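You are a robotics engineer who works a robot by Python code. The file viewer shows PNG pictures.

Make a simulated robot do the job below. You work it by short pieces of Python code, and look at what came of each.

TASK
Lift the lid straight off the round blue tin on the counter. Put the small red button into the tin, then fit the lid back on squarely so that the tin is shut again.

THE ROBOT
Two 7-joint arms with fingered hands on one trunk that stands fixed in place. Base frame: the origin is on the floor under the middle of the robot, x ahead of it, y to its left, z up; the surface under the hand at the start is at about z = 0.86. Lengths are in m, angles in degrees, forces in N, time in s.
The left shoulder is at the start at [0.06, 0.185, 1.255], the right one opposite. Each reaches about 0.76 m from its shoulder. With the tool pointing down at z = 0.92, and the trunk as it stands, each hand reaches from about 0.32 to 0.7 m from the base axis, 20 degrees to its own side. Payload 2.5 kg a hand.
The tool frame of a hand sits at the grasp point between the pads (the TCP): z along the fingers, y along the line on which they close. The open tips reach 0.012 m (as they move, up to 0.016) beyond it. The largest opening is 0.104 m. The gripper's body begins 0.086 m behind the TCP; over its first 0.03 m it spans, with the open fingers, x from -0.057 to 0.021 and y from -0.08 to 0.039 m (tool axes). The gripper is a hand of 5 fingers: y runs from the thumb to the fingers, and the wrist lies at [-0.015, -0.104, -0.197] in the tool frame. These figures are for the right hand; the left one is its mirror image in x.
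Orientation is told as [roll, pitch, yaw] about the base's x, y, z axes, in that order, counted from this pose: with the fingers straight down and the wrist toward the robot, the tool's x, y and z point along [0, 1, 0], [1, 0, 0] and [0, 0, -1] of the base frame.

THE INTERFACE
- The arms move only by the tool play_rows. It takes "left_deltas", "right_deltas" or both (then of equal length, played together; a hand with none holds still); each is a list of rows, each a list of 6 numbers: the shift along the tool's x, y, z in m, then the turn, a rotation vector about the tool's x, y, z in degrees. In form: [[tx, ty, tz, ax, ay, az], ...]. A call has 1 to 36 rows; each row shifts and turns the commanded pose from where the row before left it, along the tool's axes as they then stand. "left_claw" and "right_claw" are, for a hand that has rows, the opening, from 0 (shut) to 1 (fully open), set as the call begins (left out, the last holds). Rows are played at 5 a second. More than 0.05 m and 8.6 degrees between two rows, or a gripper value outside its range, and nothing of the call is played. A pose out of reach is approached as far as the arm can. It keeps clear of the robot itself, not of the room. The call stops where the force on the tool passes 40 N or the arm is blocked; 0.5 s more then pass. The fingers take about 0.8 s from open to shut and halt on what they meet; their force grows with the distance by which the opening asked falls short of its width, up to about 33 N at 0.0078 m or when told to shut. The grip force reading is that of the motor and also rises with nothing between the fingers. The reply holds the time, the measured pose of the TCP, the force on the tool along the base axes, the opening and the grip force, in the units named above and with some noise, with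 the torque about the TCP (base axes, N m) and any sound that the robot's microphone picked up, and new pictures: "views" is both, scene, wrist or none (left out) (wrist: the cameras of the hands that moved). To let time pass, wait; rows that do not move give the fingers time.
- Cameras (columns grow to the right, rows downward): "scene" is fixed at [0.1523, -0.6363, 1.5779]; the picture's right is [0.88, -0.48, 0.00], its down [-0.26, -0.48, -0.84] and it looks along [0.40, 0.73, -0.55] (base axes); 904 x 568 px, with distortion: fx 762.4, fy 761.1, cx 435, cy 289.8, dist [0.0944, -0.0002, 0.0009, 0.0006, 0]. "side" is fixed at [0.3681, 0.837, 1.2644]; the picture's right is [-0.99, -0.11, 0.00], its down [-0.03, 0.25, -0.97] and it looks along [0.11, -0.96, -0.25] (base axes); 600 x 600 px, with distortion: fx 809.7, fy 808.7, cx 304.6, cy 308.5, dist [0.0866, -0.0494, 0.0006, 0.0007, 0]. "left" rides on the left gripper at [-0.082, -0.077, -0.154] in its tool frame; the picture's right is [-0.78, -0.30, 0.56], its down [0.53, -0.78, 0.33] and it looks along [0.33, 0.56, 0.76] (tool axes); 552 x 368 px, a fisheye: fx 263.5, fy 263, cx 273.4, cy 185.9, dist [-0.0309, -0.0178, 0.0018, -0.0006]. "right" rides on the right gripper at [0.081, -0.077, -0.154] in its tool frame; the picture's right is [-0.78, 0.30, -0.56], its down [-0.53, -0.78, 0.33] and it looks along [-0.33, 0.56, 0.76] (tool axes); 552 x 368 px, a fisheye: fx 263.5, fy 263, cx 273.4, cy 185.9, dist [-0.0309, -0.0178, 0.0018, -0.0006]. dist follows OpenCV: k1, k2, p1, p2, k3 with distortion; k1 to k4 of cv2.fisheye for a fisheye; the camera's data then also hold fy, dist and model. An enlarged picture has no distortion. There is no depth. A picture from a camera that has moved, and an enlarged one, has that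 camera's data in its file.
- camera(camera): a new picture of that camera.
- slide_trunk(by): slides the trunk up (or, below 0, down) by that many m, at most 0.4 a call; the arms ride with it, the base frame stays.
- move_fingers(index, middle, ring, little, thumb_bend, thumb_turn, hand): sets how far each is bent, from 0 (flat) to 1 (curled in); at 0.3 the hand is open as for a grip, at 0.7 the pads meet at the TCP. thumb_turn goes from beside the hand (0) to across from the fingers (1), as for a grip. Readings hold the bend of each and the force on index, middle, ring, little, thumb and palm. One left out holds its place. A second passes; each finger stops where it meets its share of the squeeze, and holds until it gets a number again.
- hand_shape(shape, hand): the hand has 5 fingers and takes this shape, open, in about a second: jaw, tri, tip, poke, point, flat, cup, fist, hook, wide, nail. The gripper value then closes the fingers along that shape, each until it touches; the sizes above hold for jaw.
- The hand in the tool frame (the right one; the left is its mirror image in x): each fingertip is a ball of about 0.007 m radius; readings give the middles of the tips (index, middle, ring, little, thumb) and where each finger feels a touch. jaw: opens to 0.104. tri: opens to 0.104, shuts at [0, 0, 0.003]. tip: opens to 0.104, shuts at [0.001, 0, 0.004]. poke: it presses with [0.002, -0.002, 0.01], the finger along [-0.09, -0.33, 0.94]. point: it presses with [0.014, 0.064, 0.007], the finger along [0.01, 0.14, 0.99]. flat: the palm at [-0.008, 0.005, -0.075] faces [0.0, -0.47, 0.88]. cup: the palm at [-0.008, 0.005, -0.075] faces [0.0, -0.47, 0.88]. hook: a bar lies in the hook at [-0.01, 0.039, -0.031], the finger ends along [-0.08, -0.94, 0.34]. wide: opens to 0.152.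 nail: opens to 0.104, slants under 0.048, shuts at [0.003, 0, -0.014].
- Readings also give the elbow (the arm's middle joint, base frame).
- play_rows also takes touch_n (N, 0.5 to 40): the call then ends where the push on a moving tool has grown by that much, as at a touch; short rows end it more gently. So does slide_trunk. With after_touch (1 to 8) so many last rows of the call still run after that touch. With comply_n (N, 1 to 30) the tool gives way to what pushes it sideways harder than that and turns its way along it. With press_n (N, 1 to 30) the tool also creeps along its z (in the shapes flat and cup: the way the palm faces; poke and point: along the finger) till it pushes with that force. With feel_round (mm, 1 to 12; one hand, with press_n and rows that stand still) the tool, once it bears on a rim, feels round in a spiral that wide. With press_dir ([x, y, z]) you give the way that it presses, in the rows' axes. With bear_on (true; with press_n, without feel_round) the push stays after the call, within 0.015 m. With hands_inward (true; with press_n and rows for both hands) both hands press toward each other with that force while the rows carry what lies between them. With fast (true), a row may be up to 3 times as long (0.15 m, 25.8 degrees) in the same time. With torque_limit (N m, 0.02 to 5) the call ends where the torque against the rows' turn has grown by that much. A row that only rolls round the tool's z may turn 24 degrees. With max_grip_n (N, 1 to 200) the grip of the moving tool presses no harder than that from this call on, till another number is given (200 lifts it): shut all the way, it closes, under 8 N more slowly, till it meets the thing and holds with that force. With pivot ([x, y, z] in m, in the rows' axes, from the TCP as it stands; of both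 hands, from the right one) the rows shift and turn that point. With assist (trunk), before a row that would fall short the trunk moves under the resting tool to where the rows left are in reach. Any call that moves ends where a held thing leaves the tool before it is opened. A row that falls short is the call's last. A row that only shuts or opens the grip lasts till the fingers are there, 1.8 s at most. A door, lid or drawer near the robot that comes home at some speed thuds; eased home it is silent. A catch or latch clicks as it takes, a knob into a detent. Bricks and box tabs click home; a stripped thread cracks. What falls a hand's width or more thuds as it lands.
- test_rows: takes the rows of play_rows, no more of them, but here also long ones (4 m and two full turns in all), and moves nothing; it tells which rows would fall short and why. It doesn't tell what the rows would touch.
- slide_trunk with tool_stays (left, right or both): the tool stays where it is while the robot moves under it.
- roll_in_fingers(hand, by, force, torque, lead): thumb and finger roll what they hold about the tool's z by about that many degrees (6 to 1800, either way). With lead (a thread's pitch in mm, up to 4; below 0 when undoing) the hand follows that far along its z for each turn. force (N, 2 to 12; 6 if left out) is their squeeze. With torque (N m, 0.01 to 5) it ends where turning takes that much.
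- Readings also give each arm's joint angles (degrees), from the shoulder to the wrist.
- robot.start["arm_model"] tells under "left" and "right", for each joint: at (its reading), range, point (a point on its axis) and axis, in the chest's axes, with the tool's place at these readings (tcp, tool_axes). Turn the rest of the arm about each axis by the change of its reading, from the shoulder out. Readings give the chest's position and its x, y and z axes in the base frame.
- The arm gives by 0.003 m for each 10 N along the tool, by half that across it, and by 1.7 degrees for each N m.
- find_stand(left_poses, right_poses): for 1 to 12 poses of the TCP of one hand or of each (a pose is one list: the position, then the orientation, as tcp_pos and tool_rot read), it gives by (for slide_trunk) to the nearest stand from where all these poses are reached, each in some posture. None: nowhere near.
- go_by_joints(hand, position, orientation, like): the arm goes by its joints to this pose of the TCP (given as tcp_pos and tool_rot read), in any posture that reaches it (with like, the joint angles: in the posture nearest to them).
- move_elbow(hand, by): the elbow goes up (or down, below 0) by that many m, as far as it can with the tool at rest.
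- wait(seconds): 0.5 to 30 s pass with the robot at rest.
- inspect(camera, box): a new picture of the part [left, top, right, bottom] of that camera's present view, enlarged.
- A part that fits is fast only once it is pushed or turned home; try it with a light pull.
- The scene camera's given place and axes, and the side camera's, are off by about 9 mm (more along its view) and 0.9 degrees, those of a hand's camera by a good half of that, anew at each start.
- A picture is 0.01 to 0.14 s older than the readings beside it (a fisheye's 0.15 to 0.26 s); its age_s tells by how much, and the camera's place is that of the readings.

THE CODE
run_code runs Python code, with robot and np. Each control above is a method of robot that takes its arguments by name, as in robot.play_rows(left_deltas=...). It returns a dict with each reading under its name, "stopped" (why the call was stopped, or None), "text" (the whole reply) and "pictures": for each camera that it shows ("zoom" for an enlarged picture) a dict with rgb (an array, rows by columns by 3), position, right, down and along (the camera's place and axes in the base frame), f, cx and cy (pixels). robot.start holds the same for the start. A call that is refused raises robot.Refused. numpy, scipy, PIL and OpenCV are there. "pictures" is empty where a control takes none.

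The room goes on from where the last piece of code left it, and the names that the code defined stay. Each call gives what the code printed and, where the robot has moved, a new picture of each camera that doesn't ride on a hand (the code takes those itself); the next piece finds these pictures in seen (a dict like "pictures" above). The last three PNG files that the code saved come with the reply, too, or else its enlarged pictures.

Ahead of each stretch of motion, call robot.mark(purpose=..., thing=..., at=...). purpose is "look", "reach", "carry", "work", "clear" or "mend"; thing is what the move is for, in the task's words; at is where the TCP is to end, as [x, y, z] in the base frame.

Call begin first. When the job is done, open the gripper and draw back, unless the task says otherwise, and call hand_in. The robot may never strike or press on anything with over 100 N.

Request:
begin()

```text
The code runs in /workdir/runs/start0.
clock: 0.0
left_tcp_pos: [0.4655, 0.2254, 1.2233]
left_tool_rot: [0.0, 0.0, 0.0]
left_ft_force: [0.0, 1.2, -0.1]
left_ft_torque: [0.01, 0.0, -0.02]
left_grip_width: 0.1036
left_grasp_force: 0.0
left_shape: jaw
left_bend: [0.3, 0.3, 0.3, 0.3, 0.3, 0.97]
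left_finger forces: [0.0, 0.0, 0.1, 0.0, 0.0, 0.0]
left_fingertips: [[-0.0061, 0.0574, 0.0022], [0.011, 0.0579, 0.0044], [0.0289, 0.0595, 0.0002], [0.0432, 0.0571, -0.0188], [0.0004, -0.0587, 0.0021]]
left_joint angles: [81.7, 51.3, -40.7, 106.8, 66.8, -107.0, 40.1]
left_elbow: [0.2382, 0.3867, 1.2419]
right_tcp_pos: [0.4868, -0.2112, 1.1481]
right_tool_rot: [0.0, 0.0, 0.1]
right_ft_force: [-0.1, 0.3, -0.4]
right_ft_torque: [-0.02, -0.05, -0.02]
right_grip_width: 0.1034
right_grasp_force: 0.1
right_shape: jaw
right_bend: [0.3, 0.3, 0.3, 0.3, 0.3, 0.97]
right_finger forces: [0.1, 0.0, 0.0, 0.0, 0.1, 0.0]
right_fingertips: [[0.0061, 0.0581, 0.0028], [-0.011, 0.0584, 0.0042], [-0.0274, 0.0584, -0.0008], [-0.0426, 0.0568, -0.0194], [0.0003, -0.0597, 0.0027]]
right_joint angles: [75.6, 54.6, -51.5, 109.6, -117.6, 92.7, -135.5]
right_elbow: [0.2243, -0.3973, 1.2247]
trunk travel left (down, up): [-0.65, 0.29]
chest position: [-0.0004, 0.0004, 1.2547]
chest axes: [[1.0, 0.0004, 0.0], [-0.0004, 1.0, 0.0], [0.0, 0.0, 1.0]]
at 0 s; pictures: scene, side
```

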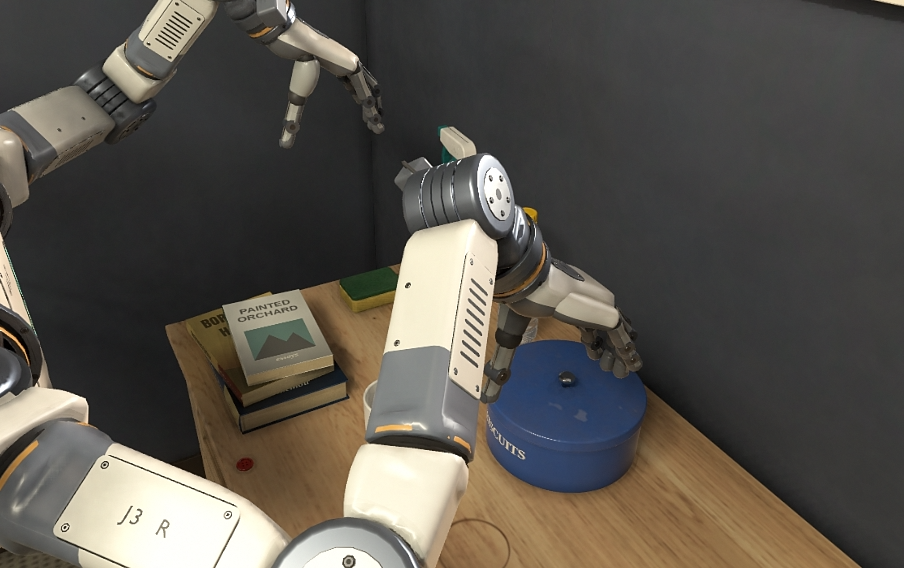

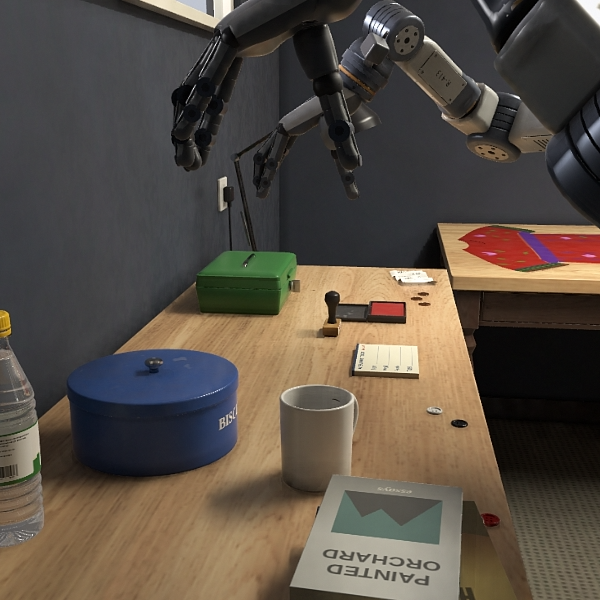

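```python
import numpy as np, cv2, json
from PIL import Image
print(robot.start.keys())
print(robot.start['pictures'].keys())
for k,v in robot.start['pictures'].items():
    print(k,{a:b for a,b in v.items() if a!='rgb'})
print(robot.start['arm_model'])
L=robot.camera(camera='left'); R=robot.camera(camera='right')
for n,r in (('left',L),('right',R)):
    p=r['pictures'][n]
    print({a:b for a,b in p.items() if a!='rgb'})
    Image.fromarray(p['rgb']).resize((1104,736),Image.LANCZOS).save(n+'0.png')
```

```text
dict_keys(['stopped', 'text', 'clock', 'left_tcp_pos', 'left_tool_rot', 'left_ft_force', 'left_ft_torque', 'left_grip_width', 'left_grasp_force', 'left_shape', 'left_bend', 'left_finger forces', 'left_fingertips', 'left_joint angles', 'left_elbow', 'right_tcp_pos', 'right_tool_rot', 'right_ft_force', 'right_ft_torque', 'right_grip_width', 'right_grasp_force', 'right_shape', 'right_bend', 'right_finger forces', 'right_fingertips', 'right_joint angles', 'right_elbow', 'trunk travel left (down, up)', 'chest position', 'chest axes', 'pictures', 'arm_model'])
dict_keys(['scene', 'right', 'left', 'side'])
scene {'position': array([ 0.1523, -0.6363,  1.5779]), 'right': array([ 0.8767, -0.4811,  0.    ]), 'down': array([-0.2633, -0.4798, -0.837 ]), 'along': array([ 0.4027,  0.7337, -0.5473]), 'f': 762.4, 'cx': 435.0, 'cy': 289.8, 'fy': 761.1, 'dist': array([ 0.0944, -0.0002,  0.0009,  0.0006,  0.    ]), 'model': 'radial', 'age_s': 0.111}
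right {'position': array([ 0.4104, -0.1306,  1.3038]), 'right': array([ 0.2969, -0.7763,  0.5562]), 'down': array([-0.7767, -0.5351, -0.3322]), 'along': array([ 0.5556, -0.3333, -0.7618]), 'f': 263.5, 'cx': 273.4, 'cy': 185.9, 'fy': 263.0, 'dist': array([-0.0309, -0.0178,  0.0018, -0.0006]), 'model': 'fisheye', 'age_s': 0.17}
left {'position': array([0.3877, 0.1442, 1.3789]), 'right': array([-0.2957, -0.7762, -0.5569]), 'down': array([-0.7771,  0.5344, -0.3323]), 'along': array([ 0.5555,  0.3345, -0.7612]), 'f': 263.5, 'cx': 273.4, 'cy': 185.9, 'fy': 263.0, 'dist': array([-0.0309, -0.0178,  0.0018, -0.0006]), 'model': 'fisheye', 'age_s': 0.22}
side {'position': array([0.3681, 0.837 , 1.2644]), 'right': array([-0.9934, -0.1148,  0.    ]), 'down': array([-0.0284,  0.2453, -0.969 ]), 'along': array([ 0.1113, -0.9626, -0.2469]), 'f': 809.7, 'cx': 304.6, 'cy': 308.5, 'fy': 808.7, 'dist': array([ 0.0866, -0.0494,  0.0006,  0.0007,  0.    ]), 'model': 'radial', 'age_s': 0.106}
{'left': {'at': [81.66, 51.29, -40.7, 106.84, 66.82, -107.02, 40.14], 'range': [[-66.0, 170.0], [-23.0, 147.0], [-147.0, 147.0], [2.0, 144.0], [-164.0, 164.0], [-115.0, 115.0], [-172.0, 172.0]], 'point': [[0.06, 0.1262, 0.0], [0.06, 0.185, 0.0], [0.1101, 0.2482, -0.0073], [0.2393, 0.3875, -0.011], [0.2887, 0.3488, 0.0473], [0.3608, 0.2398, 0.1664], [0.3939, 0.2399, 0.1224]], 'axis': [[0.0, -1.0, 0.0], [0.145, 0.0, 0.9894], [-0.6188, -0.7803, 0.0907], [0.4908, -0.4742, -0.731], [-0.4078, 0.6163, -0.6736], [-0.5145, -0.7646, -0.3881], [-0.6019, -0.0003, 0.7986]], 'slides': [False, False, False, False, False, False, False], 'tcp': [0.4653, 0.2249, -0.0309], 'tool_axes': [[-0.0004, 1.0, 0.0001], [1.0, 0.0004, 0.0001], [0.0001, 0.0001, -1.0]]}, 'right': {'at': [75.57, 54.58, -51.53, 109.6, -117.64, 92.71, -135.46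], 'range': [[-66.0, 170.0], [-23.0, 147.0], [-147.0, 147.0], [2.0, 144.0], [-164.0, 164.0], [-115.0, 115.0], [-172.0, 172.0]], 'point': [[0.06, -0.1262, 0.0], [0.06, -0.185, 0.0], [0.1055, -0.251, -0.0117], [0.227, -0.396, -0.0301], [0.2877, -0.3499, 0.0089], [0.3832, -0.226, 0.0913], [0.4162, -0.226, 0.0474]], 'axis': [[0.0, -1.0, 0.0], [-0.2493, 0.0, -0.9684], [0.5613, -0.8149, -0.1445], [-0.2958, -0.3606, 0.8846], [0.5399, 0.7009, 0.4662], [-0.5609, 0.7125, -0.4216], [0.6015, 0.0007, -0.7989]], 'slides': [False, False, False, False, False, False, False], 'tcp': [0.4875, -0.2109, -0.106], 'tool_axes': [[-0.0007, 1.0, 0.0003], [1.0, 0.0007, -0.0004], [-0.0004, 0.0003, -1.0]]}}
{'position': array([0.3877, 0.1442, 1.3789]), 'right': array([-0.2957, -0.7762, -0.5569]), 'down': array([-0.7771,  0.5344, -0.3323]), 'along': array([ 0.5555,  0.3345, -0.7612]), 'f': 263.5, 'cx': 273.4, 'cy': 185.9, 'fy': 263.0, 'dist': array([-0.0309, -0.0178,  0.0018, -0.0006]), 'model': 'fisheye', 'age_s': 0.22}
{'position': array([ 0.4104, -0.1306,  1.3038]), 'right': array([ 0.2969, -0.7763,  0.5562]), 'down': array([-0.7767, -0.5351, -0.3322]), 'along': array([ 0.5556, -0.3333, -0.7618]), 'f': 263.5, 'cx': 273.4, 'cy': 185.9, 'fy': 263.0, 'dist': array([-0.0309, -0.0178,  0.0018, -0.0006]), 'model': 'fisheye', 'age_s': 0.17}
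at 0 s; pictures: left0.png, right0.png
```

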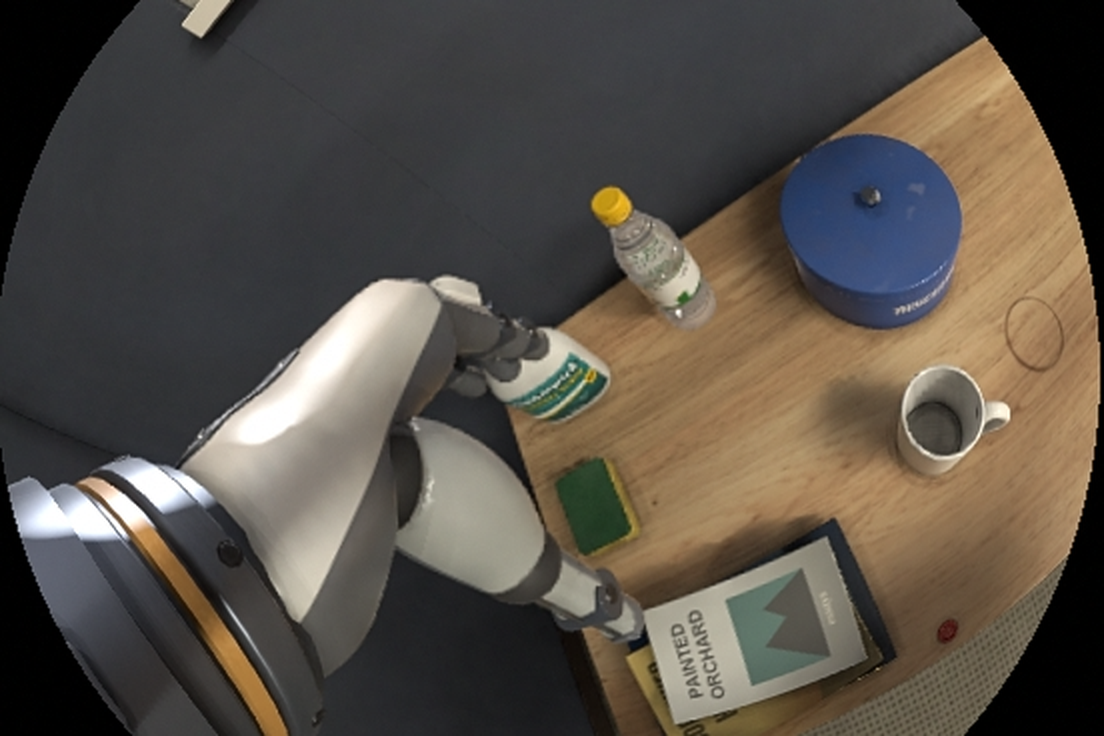

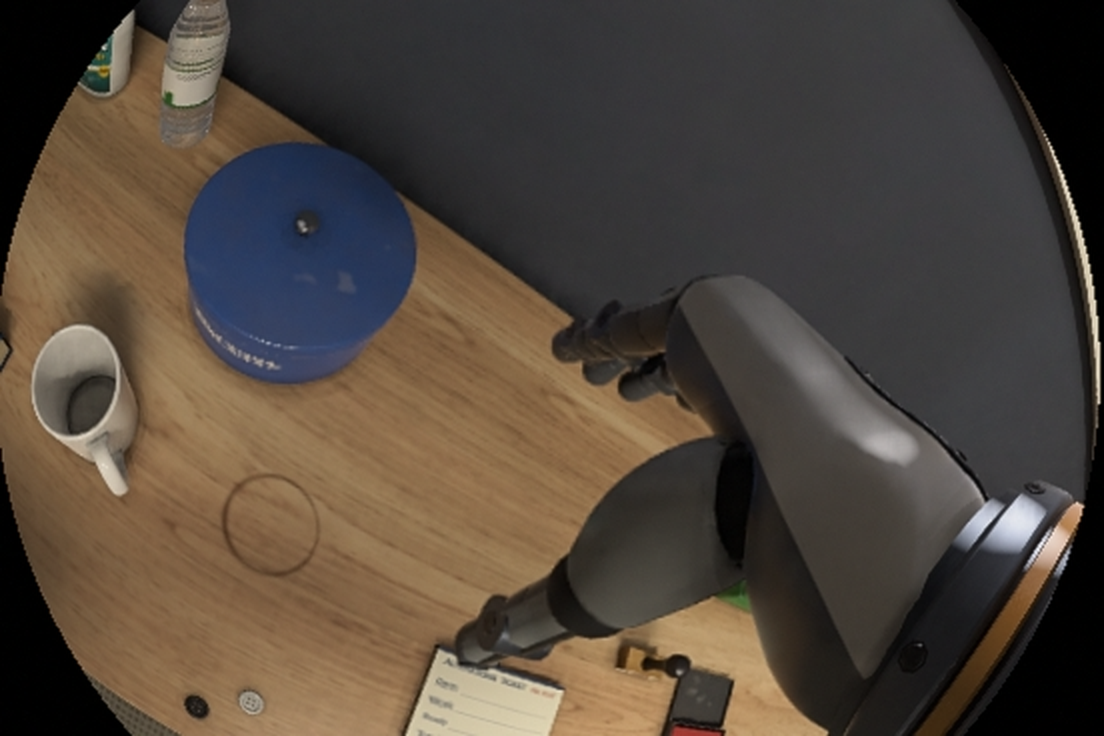

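```python
P0=dict(robot.start['pictures'])
def insp(cam,box,name=None):
    r=robot.inspect(camera=cam,box=box)
    p=r['pictures']['zoom']
    if name: Image.fromarray(p['rgb']).save(name+'.png')
    print(name,p['rgb'].shape,{a:(np.round(b,4).tolist() if not isinstance(b,str) else b) for a,b in p.items() if a!='rgb'})
    return p
Z={}
Z['sc_tin']=insp('scene',[470,320,670,510],'sc_tin')
Z['si_tin']=insp('side',[55,320,255,490],'si_tin')
Z['si_knob']=insp('side',[124,335,184,395],'si_knob')
```

```text
sc_tin (571, 904, 3) {'position': [0.1523, -0.6363, 1.5779], 'right': [0.8767, -0.4811, 0.0], 'down': [-0.2633, -0.4798, -0.837], 'along': [0.4027, 0.7337, -0.5473], 'f': 2305.2, 'cx': 47.5, 'cy': -90.6, 'age_s': 0.111}
si_tin (600, 600, 3) {'position': [0.3681, 0.837, 1.2644], 'right': [-0.9934, -0.1148, 0.0], 'down': [-0.0284, 0.2453, -0.969], 'along': [0.1113, -0.9626, -0.2469], 'f': 2448.6, 'cx': 749.3, 'cy': 9.2, 'age_s': 0.106}
si_knob (600, 600, 3) {'position': [0.3681, 0.837, 1.2644], 'right': [-0.9934, -0.1148, 0.0], 'down': [-0.0284, 0.2453, -0.969], 'along': [0.1113, -0.9626, -0.2469], 'f': 8108.7, 'cx': 1803.2, 'cy': -264.6, 'age_s': 0.106}
at 0 s; pictures: sc_tin.png, si_tin.png, si_knob.png
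```

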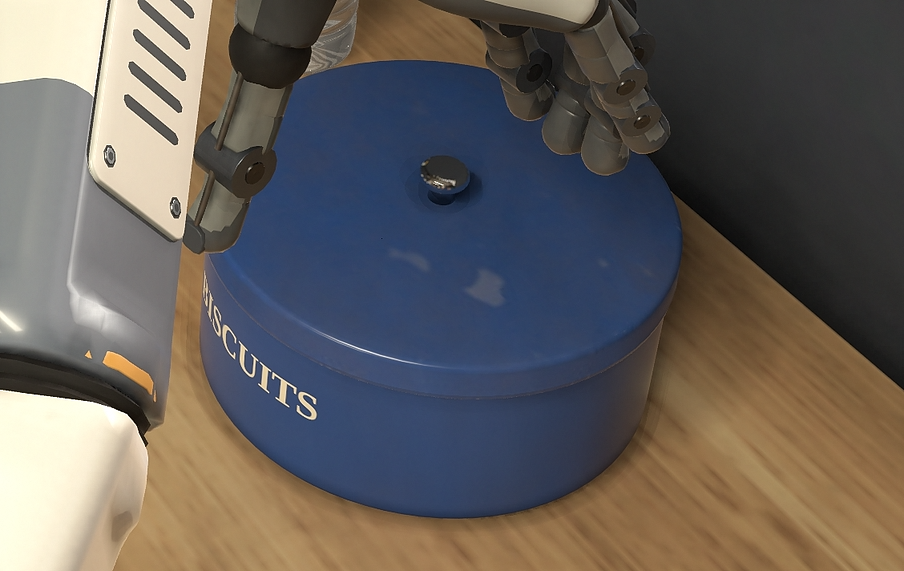

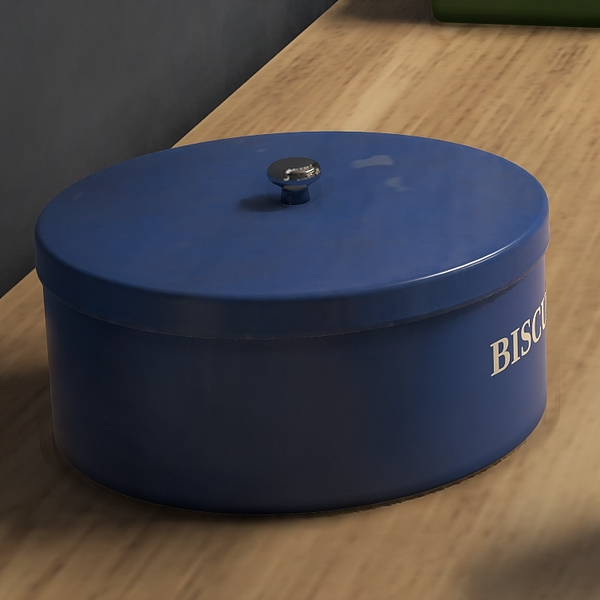

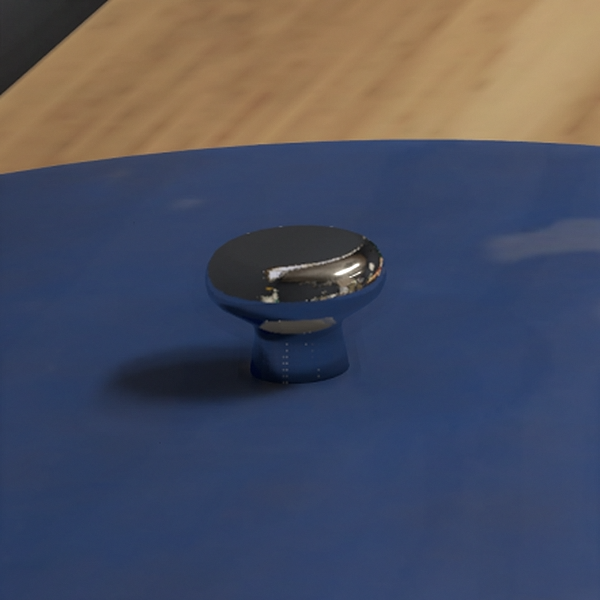

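```python
Z['sc_btn']=insp('scene',[195,433,295,496],'sc_btn')
Z['si_btn']=insp('side',[440,470,540,570],'si_btn')
Z['l_btn']=insp('left',[434,288,514,342],'l_btn')
```

```text
sc_btn (571, 904, 3) {'position': [0.1523, -0.6363, 1.5779], 'right': [0.8767, -0.4811, 0.0], 'down': [-0.2633, -0.4798, -0.837], 'along': [0.4027, 0.7337, -0.5473], 'f': 6924.5, 'cx': 2158.2, 'cy': -1286.4, 'age_s': 0.111}
si_btn (600, 600, 3) {'position': [0.3681, 0.837, 1.2644], 'right': [-0.9934, -0.1148, 0.0], 'down': [-0.0284, 0.2453, -0.969], 'along': [0.1113, -0.9626, -0.2469], 'f': 4905.2, 'cx': -811.0, 'cy': -968.7, 'age_s': 0.106}
l_btn (552, 552, 3) {'position': [0.3877, 0.1442, 1.3789], 'right': [-0.2957, -0.7762, -0.5569], 'down': [-0.7771, 0.5344, -0.3323], 'along': [0.5555, 0.3345, -0.7612], 'f': 333.5, 'cx': -163.3, 'cy': -163.3, 'age_s': 0.22}
at 0 s; pictures: sc_btn.png, si_btn.png, l_btn.png
```

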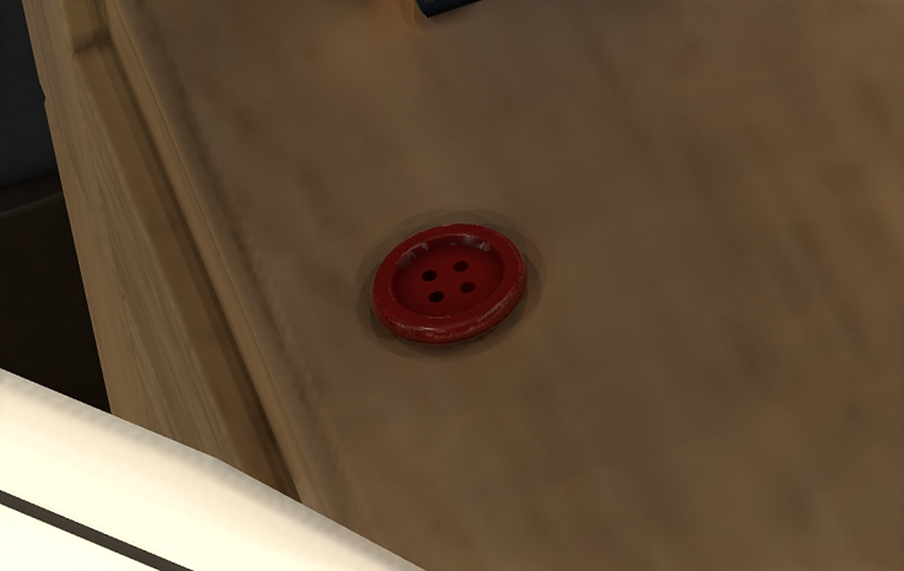

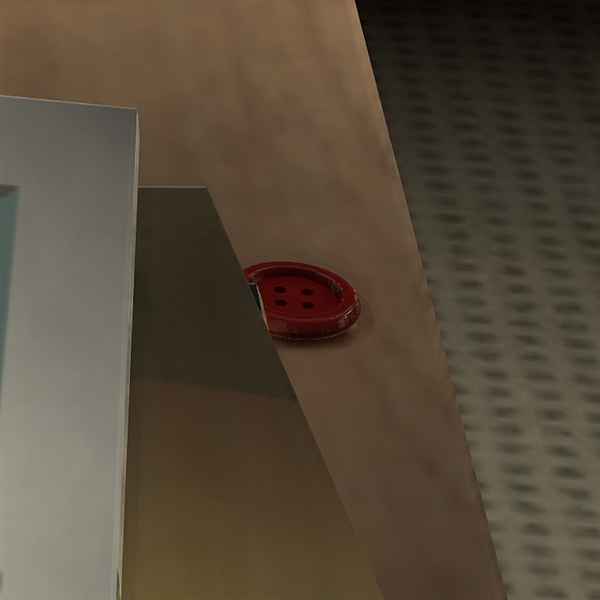

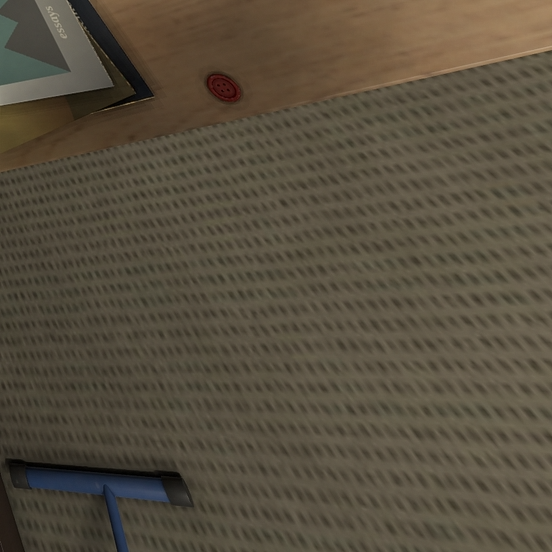

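```python
Z['l_tin']=insp('left',[370,55,510,175],'l_tin')
Z['r_tin']=insp('right',[70,60,230,200],'r_tin')
Z['r_btns']=insp('right',[70,320,150,368],'r_btns')
```

```text
l_tin (552, 552, 3) {'position': [0.3877, 0.1442, 1.3789], 'right': [-0.2957, -0.7762, -0.5569], 'down': [-0.7771, 0.5344, -0.3323], 'along': [0.5555, 0.3345, -0.7612], 'f': 424.0, 'cx': -163.9, 'cy': 483.4, 'age_s': 0.22}
r_tin (552, 552, 3) {'position': [0.4104, -0.1306, 1.3038], 'right': [0.2969, -0.7763, 0.5562], 'down': [-0.7767, -0.5351, -0.3322], 'along': [0.5556, -0.3333, -0.7618], 'f': 543.6, 'cx': 642.4, 'cy': 455.8, 'age_s': 0.17}
r_btns (552, 552, 3) {'position': [0.4104, -0.1306, 1.3038], 'right': [0.2969, -0.7763, 0.5562], 'down': [-0.7767, -0.5351, -0.3322], 'along': [0.5556, -0.3333, -0.7618], 'f': 607.7, 'cx': 902.6, 'cy': -319.9, 'age_s': 0.17}
at 0 s; pictures: l_tin.png, r_tin.png, r_btns.png
```

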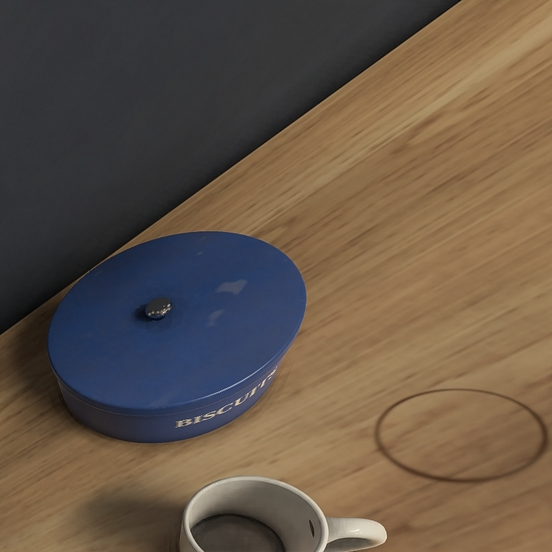

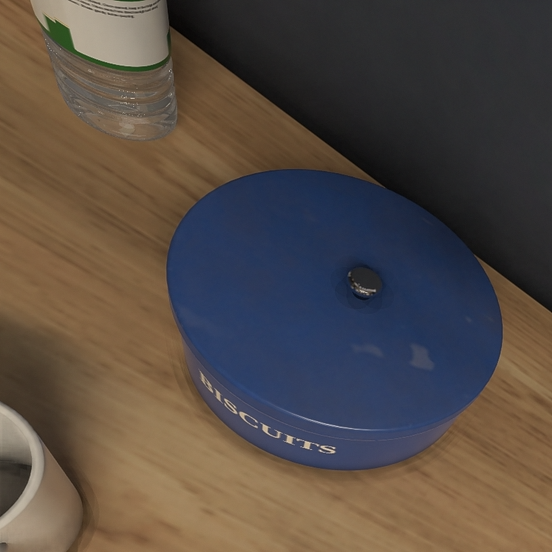

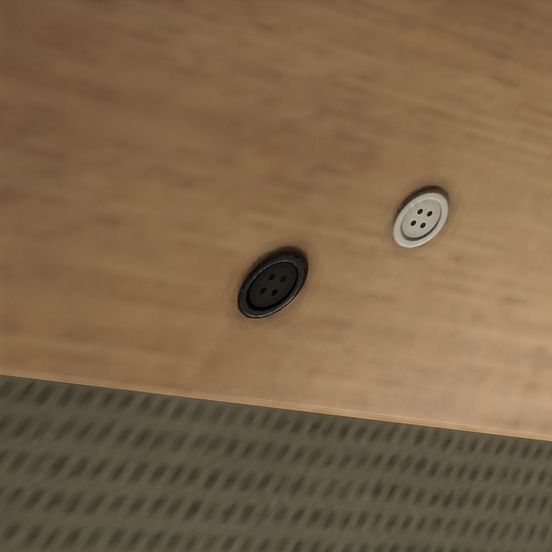

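```python
Z['si_far']=insp('side',[370,250,470,330],'si_far')
Z['si_btns']=insp('side',[400,370,500,470],'si_btns')
Z['sc_knob']=insp('scene',[520,350,616,410],'sc_knob')
def ray(p,u,v):
    m=p.get('model')
    if m=='fisheye':
        K=np.array([[p['f'],0,p['cx']],[0,p['fy'],p['cy']],[0,0,1]])
        xy=cv2.fisheye.undistortPoints(np.array([[[u,v]]],float),K,np.array(p['dist'],float))[0,0]
    elif m=='radial':
        K=np.array([[p['f'],0,p['cx']],[0,p['fy'],p['cy']],[0,0,1]])
        xy=cv2.undistortPoints(np.array([[[u,v]]],float),K,np.array(p['dist'],float))[0,0]
    else:
        xy=np.array([(u-p['cx'])/p['f'],(v-p['cy'])/p['f']])
    d=xy[0]*np.array(p['right'])+xy[1]*np.array(p['down'])+np.array(p['along'])
    return np.array(p['position'],float),d/np.linalg.norm(d)
def proj(p,X):
    X=np.atleast_2d(X)-np.array(p['position'])
    C=np.stack([X@np.array(p['right']),X@np.array(p['down']),X@np.array(p['along'])],1)
    m=p.get('model')
    if m in('fisheye','radial'):
        K=np.array([[p['f'],0,p['cx']],[0,p['fy'],p['cy']],[0,0,1]])
        if m=='fisheye':
            return cv2.fisheye.projectPoints(C[None].astype(float),np.zeros(3),np.zeros(3),K,np.array(p['dist'],float))[0].reshape(-1,2)
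        return cv2.projectPoints(C.astype(float),np.zeros(3),np.zeros(3),K,np.array(p['dist'],float))[0].reshape(-1,2)
    return np.stack([p['cx']+p['f']*C[:,0]/C[:,2],p['cy']+p['f']*C[:,1]/C[:,2]],1)
def onz(p,u,v,z):
    o,d=ray(p,u,v); return o+d*(z-o[2])/d[2]
def tri(obs):
    A=np.zeros((3,3));b=np.zeros(3);rs=[]
    for p,u,v in obs:
        o,d=ray(p,u,v);M=np.eye(3)-np.outer(d,d);A+=M;b+=M@o;rs.append((o,M))
    X=np.linalg.solve(A,b)
    return X,[np.round(M@(X-o)*1000,1) for o,M in rs]
np.set_printoptions(precision=4,suppress=True)
print(tri([(Z['sc_tin'],444.5,173),(Z['si_knob'],296,270),(Z['l_tin'],159,307),(Z['r_tin'],364.5,281)]))
print(tri([(Z['sc_btn'],448.5,280),(Z['si_btn'],293,294),(Z['l_btn'],224,87)]))
for z in (0.85,0.86,0.87):
    print(z,onz(Z['sc_btn'],448.5,280,z),onz(Z['si_btn'],293,294,z),onz(Z['l_btn'],224,87,z))
```

```text
si_far (600, 600, 3) {'position': [0.3681, 0.837, 1.2644], 'right': [-0.9934, -0.1148, 0.0], 'down': [-0.0284, 0.2453, -0.969], 'along': [0.1113, -0.9626, -0.2469], 'f': 4885.2, 'cx': -394.0, 'cy': 411.5, 'age_s': 0.106}
si_btns (600, 600, 3) {'position': [0.3681, 0.837, 1.2644], 'right': [-0.9934, -0.1148, 0.0], 'down': [-0.0284, 0.2453, -0.969], 'along': [0.1113, -0.9626, -0.2469], 'f': 4873.2, 'cx': -570.2, 'cy': -368.6, 'age_s': 0.106}
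sc_knob (571, 904, 3) {'position': [0.1523, -0.6363, 1.5779], 'right': [0.8767, -0.4811, 0.0], 'down': [-0.2633, -0.4798, -0.837], 'along': [0.4027, 0.7337, -0.5473], 'f': 7235.7, 'cx': -803.3, 'cy': -568.0, 'age_s': 0.111}
(array([ 0.6527, -0.0518,  0.9595]), [array([-5.7,  8.4,  3.1]), array([ 1.3,  2.3, -5.6]), array([ 1.7, -3.1,  2.4]), array([ 2.7, -7.6, -0. ])])
(array([0.273, 0.09 , 0.862]), [array([-2.6,  1.9,  1.4]), array([ 1.5,  0.6, -1.4]), array([ 1.1, -2.4,  0. ])])
0.85 [0.2775 0.0988 0.85  ] [0.2683 0.0645 0.85  ] [0.2693 0.0913 0.85  ]
0.86 [0.2758 0.0887 0.86  ] [0.2707 0.0831 0.86  ] [0.2715 0.0923 0.86  ]
0.87 [0.274  0.0786 0.87  ] [0.2731 0.1017 0.87  ] [0.2737 0.0933 0.87  ]
at 0 s; pictures: si_far.png, si_btns.png, sc_knob.png
```

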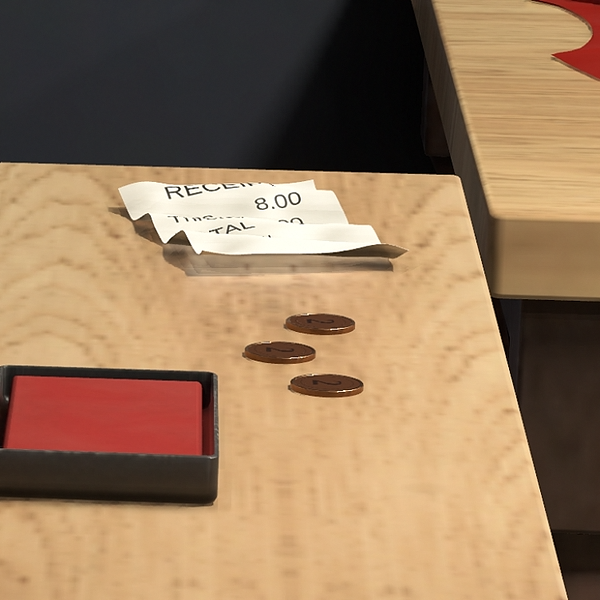

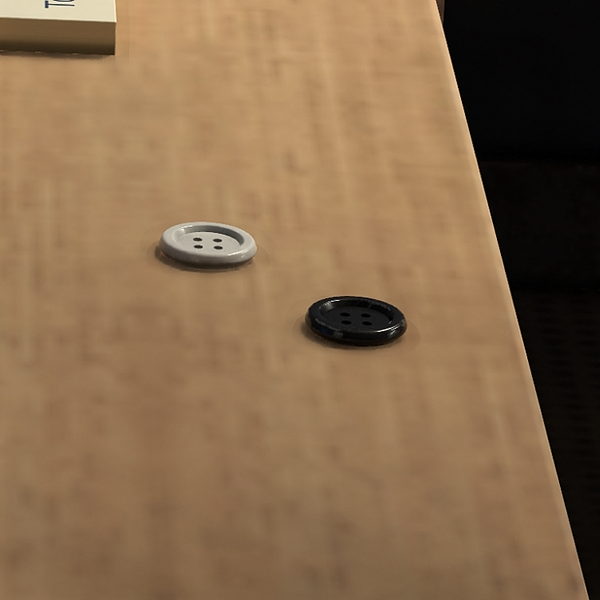

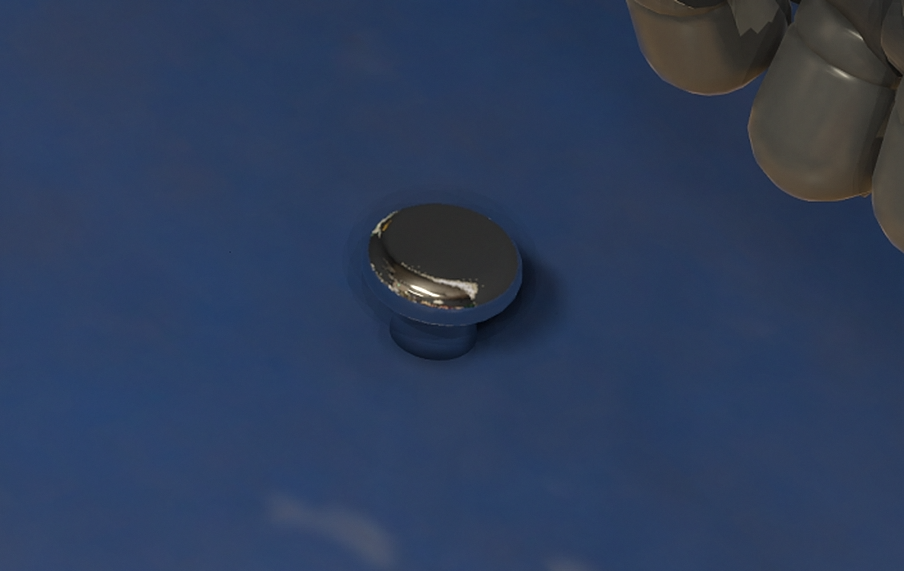

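```python
Z['sc_books']=insp('scene',[170,255,420,445],'sc_books')
Z['si_books']=insp('side',[270,370,510,600],'si_books')
Z['l_books']=insp('left',[310,245,460,368],'l_books')
```

```text
sc_books (571, 904, 3) {'position': [0.1523, -0.6363, 1.5779], 'right': [0.8767, -0.4811, 0.0], 'down': [-0.2633, -0.4798, -0.837], 'along': [0.4027, 0.7337, -0.5473], 'f': 2294.4, 'cx': 869.0, 'cy': 104.8, 'age_s': 0.111}
si_books (600, 600, 3) {'position': [0.3681, 0.837, 1.2644], 'right': [-0.9934, -0.1148, 0.0], 'down': [-0.0284, 0.2453, -0.969], 'along': [0.1113, -0.9626, -0.2469], 'f': 2035.5, 'cx': 86.8, 'cy': -139.9, 'age_s': 0.106}
l_books (552, 552, 3) {'position': [0.3877, 0.1442, 1.3789], 'right': [-0.2957, -0.7762, -0.5569], 'down': [-0.7771, 0.5344, -0.3323], 'along': [0.5555, 0.3345, -0.7612], 'f': 504.2, 'cx': -72.0, 'cy': -87.2, 'age_s': 0.22}
at 0 s; pictures: sc_books.png, si_books.png, l_books.png
```

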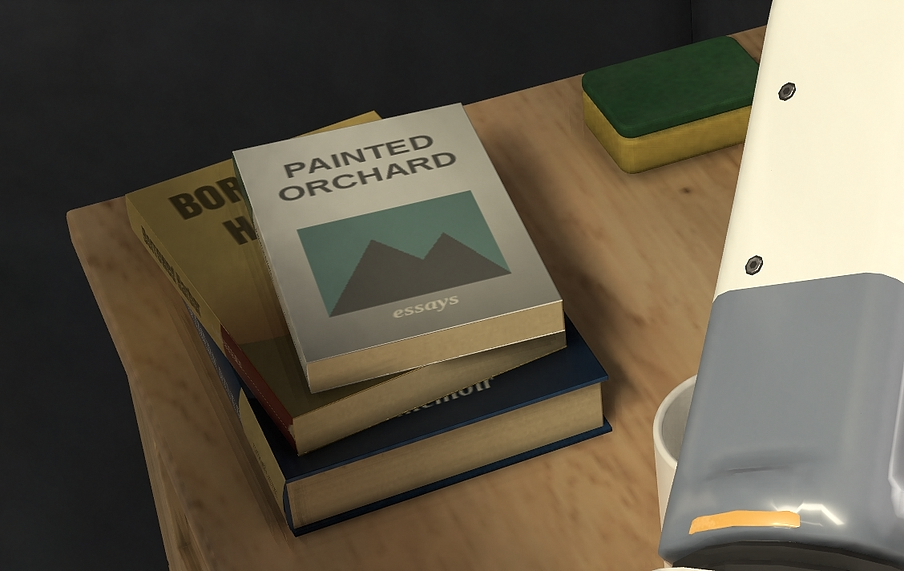

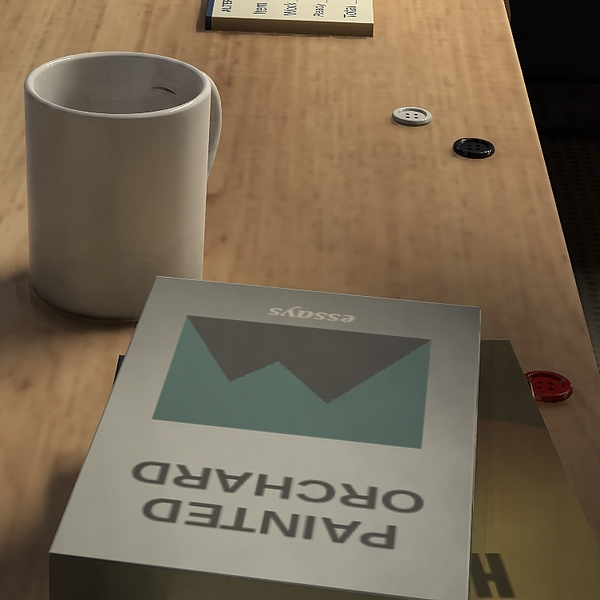

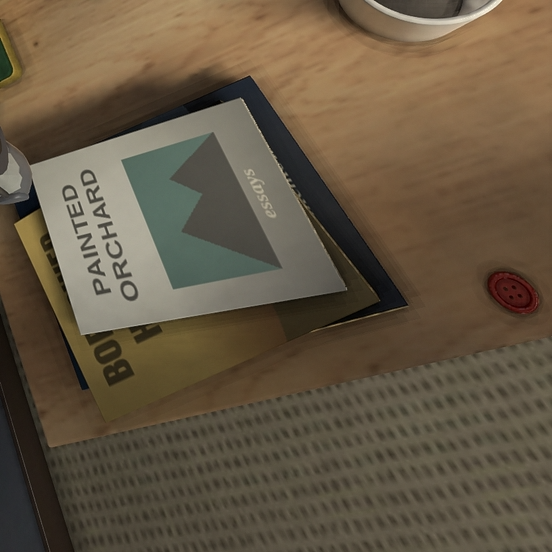

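```python
from scipy.spatial.transform import Rotation as Rot
from PIL import ImageDraw
R0=np.array([[0,1,0],[1,0,0],[0,0,-1.]]).T
def Rm(rpy): return Rot.from_euler('xyz',rpy,degrees=True).as_matrix()@R0
def rpy_of(R): return Rot.from_matrix(R@R0.T).as_euler('xyz',degrees=True)
def tips(r,h): return np.array(r[h+'_tcp_pos'])+np.array(r[h+'_fingertips'])@Rm(r[h+'_tool_rot']).T
def draw(p,pts,name,rad=0.007,scale=1):
    im=Image.fromarray(p['rgb'])
    if scale!=1: im=im.resize((im.width*scale,im.height*scale),Image.LANCZOS)
    d=ImageDraw.Draw(im)
    pts=np.atleast_2d(pts)
    for X,(u,v) in zip(pts,proj(p,pts)):
        dep=(X-p['position'])@p['along']
        r=max(1,rad*p['f']/dep*scale); u=(u+.5)*scale-.5; v=(v+.5)*scale-.5
        d.ellipse([u-r,v-r,u+r,v+r],outline=(0,255,0))
    im.save(name+'.png')
S=robot.start
T0=np.vstack([tips(S,'left'),tips(S,'right')])
Z['sc_lh']=insp('scene',[250,50,410,160]); draw(Z['sc_lh'],T0,'sc_lh')
Z['sc_rh']=insp('scene',[470,310,650,420]); draw(Z['sc_rh'],T0,'sc_rh')
Z['si_h']=insp('side',[165,70,375,230]); draw(Z['si_h'],T0,'si_h')
for k in('sc_lh','sc_rh','si_h'): print(k,proj(Z[k],T0).round(0).tolist())
```

```text
None (571, 904, 3) {'position': [0.1523, -0.6363, 1.5779], 'right': [0.8767, -0.4811, 0.0], 'down': [-0.2633, -0.4798, -0.837], 'along': [0.4027, 0.7337, -0.5473], 'f': 3989.9, 'cx': 997.3, 'cy': 1246.3, 'age_s': 0.111}
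None (571, 904, 3) {'position': [0.1523, -0.6363, 1.5779], 'right': [0.8767, -0.4811, 0.0], 'down': [-0.2633, -0.4798, -0.837], 'along': [0.4027, 0.7337, -0.5473], 'f': 3862.8, 'cx': -176.7, 'cy': -94.7, 'age_s': 0.111}
None (600, 600, 3) {'position': [0.3681, 0.837, 1.2644], 'right': [-0.9934, -0.1148, 0.0], 'down': [-0.0284, 0.2453, -0.969], 'along': [0.1113, -0.9626, -0.2469], 'f': 2319.0, 'cx': 398.7, 'cy': 751.9, 'age_s': 0.106}
sc_lh [[641.0, 387.0], [615.0, 373.0], [591.0, 333.0], [554.0, 243.0], [175.0, 465.0], [1764.0, 1537.0], [1825.0, 1595.0], [1889.0, 1623.0], [1955.0, 1589.0], [1217.0, 1764.0]]
sc_rh [[-521.0, -927.0], [-547.0, -941.0], [-571.0, -979.0], [-606.0, -1066.0], [-972.0, -851.0], [566.0, 186.0], [625.0, 242.0], [687.0, 270.0], [750.0, 237.0], [36.0, 407.0]]
si_h [[90.0, 327.0], [73.0, 340.0], [48.0, 329.0], [40.0, 255.0], [521.0, 332.0], [275.0, 432.0], [281.0, 431.0], [286.0, 416.0], [294.0, 373.0], [536.0, 434.0]]
at 0 s; pictures: sc_lh.png, sc_rh.png, si_h.png
```

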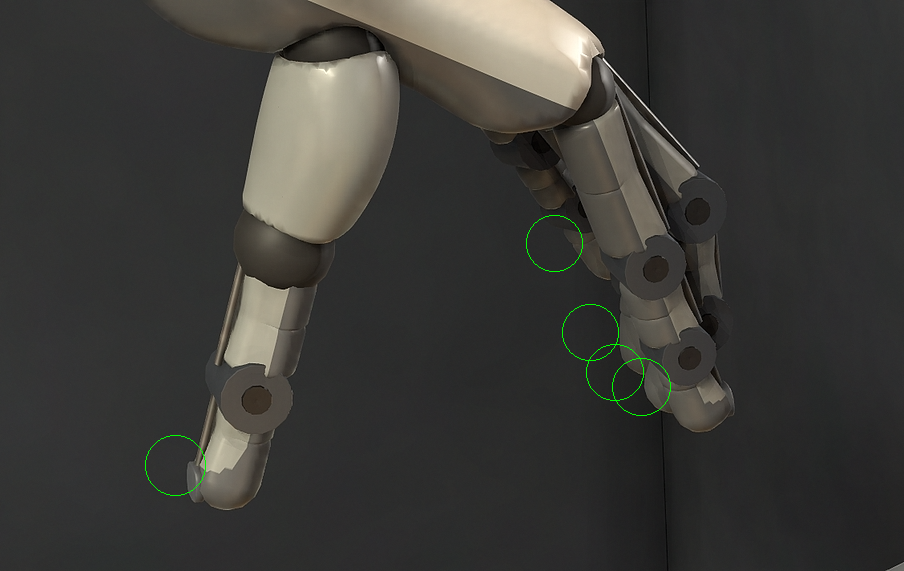

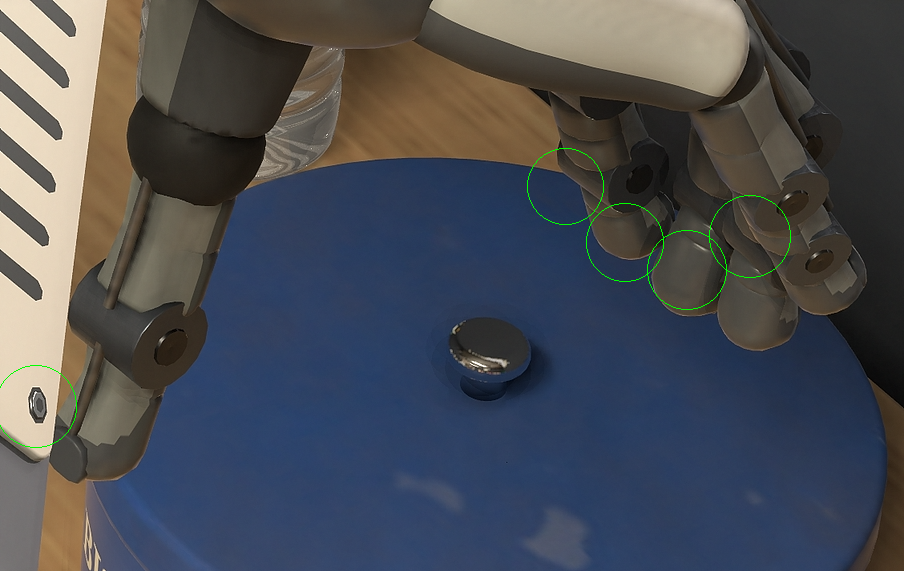

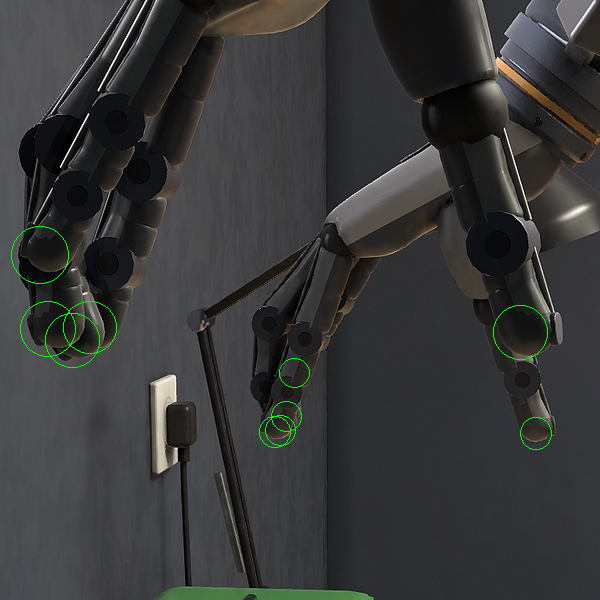

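```python
Z['l_f']=insp('left',[215,140,345,330]); draw(Z['l_f'],T0[:5],'l_f')
Z['r_f']=insp('right',[205,140,345,340]); draw(Z['r_f'],T0[5:],'r_f')
print(proj(Z['l_f'],T0[:5]).round(0).tolist(),proj(Z['r_f'],T0[5:]).round(0).tolist())
Z['r_low']=insp('right',[10,150,200,368],'r_low')
```

```text
None (552, 552, 3) {'position': [0.3877, 0.1442, 1.3789], 'right': [-0.2957, -0.7762, -0.5569], 'down': [-0.7771, 0.5344, -0.3323], 'along': [0.5555, 0.3345, -0.7612], 'f': 671.5, 'cx': 255.2, 'cy': 121.6, 'age_s': 0.22}
None (552, 552, 3) {'position': [0.4104, -0.1306, 1.3038], 'right': [0.2969, -0.7763, 0.5562], 'down': [-0.7767, -0.5351, -0.3322], 'along': [0.5556, -0.3333, -0.7618], 'f': 626.6, 'cx': 271.0, 'cy': 113.5, 'age_s': 0.17}
[[224.0, 84.0], [189.0, 113.0], [141.0, 133.0], [72.0, 143.0], [335.0, 467.0]] [[298.0, 79.0], [332.0, 106.0], [374.0, 126.0], [441.0, 135.0], [188.0, 444.0]]
r_low (552, 552, 3) {'position': [0.4104, -0.1306, 1.3038], 'right': [0.2969, -0.7763, 0.5562], 'down': [-0.7767, -0.5351, -0.3322], 'along': [0.5556, -0.3333, -0.7618], 'f': 230.8, 'cx': 494.8, 'cy': 56.9, 'age_s': 0.17}
at 0 s; pictures: l_f.png, r_f.png, r_low.png
```

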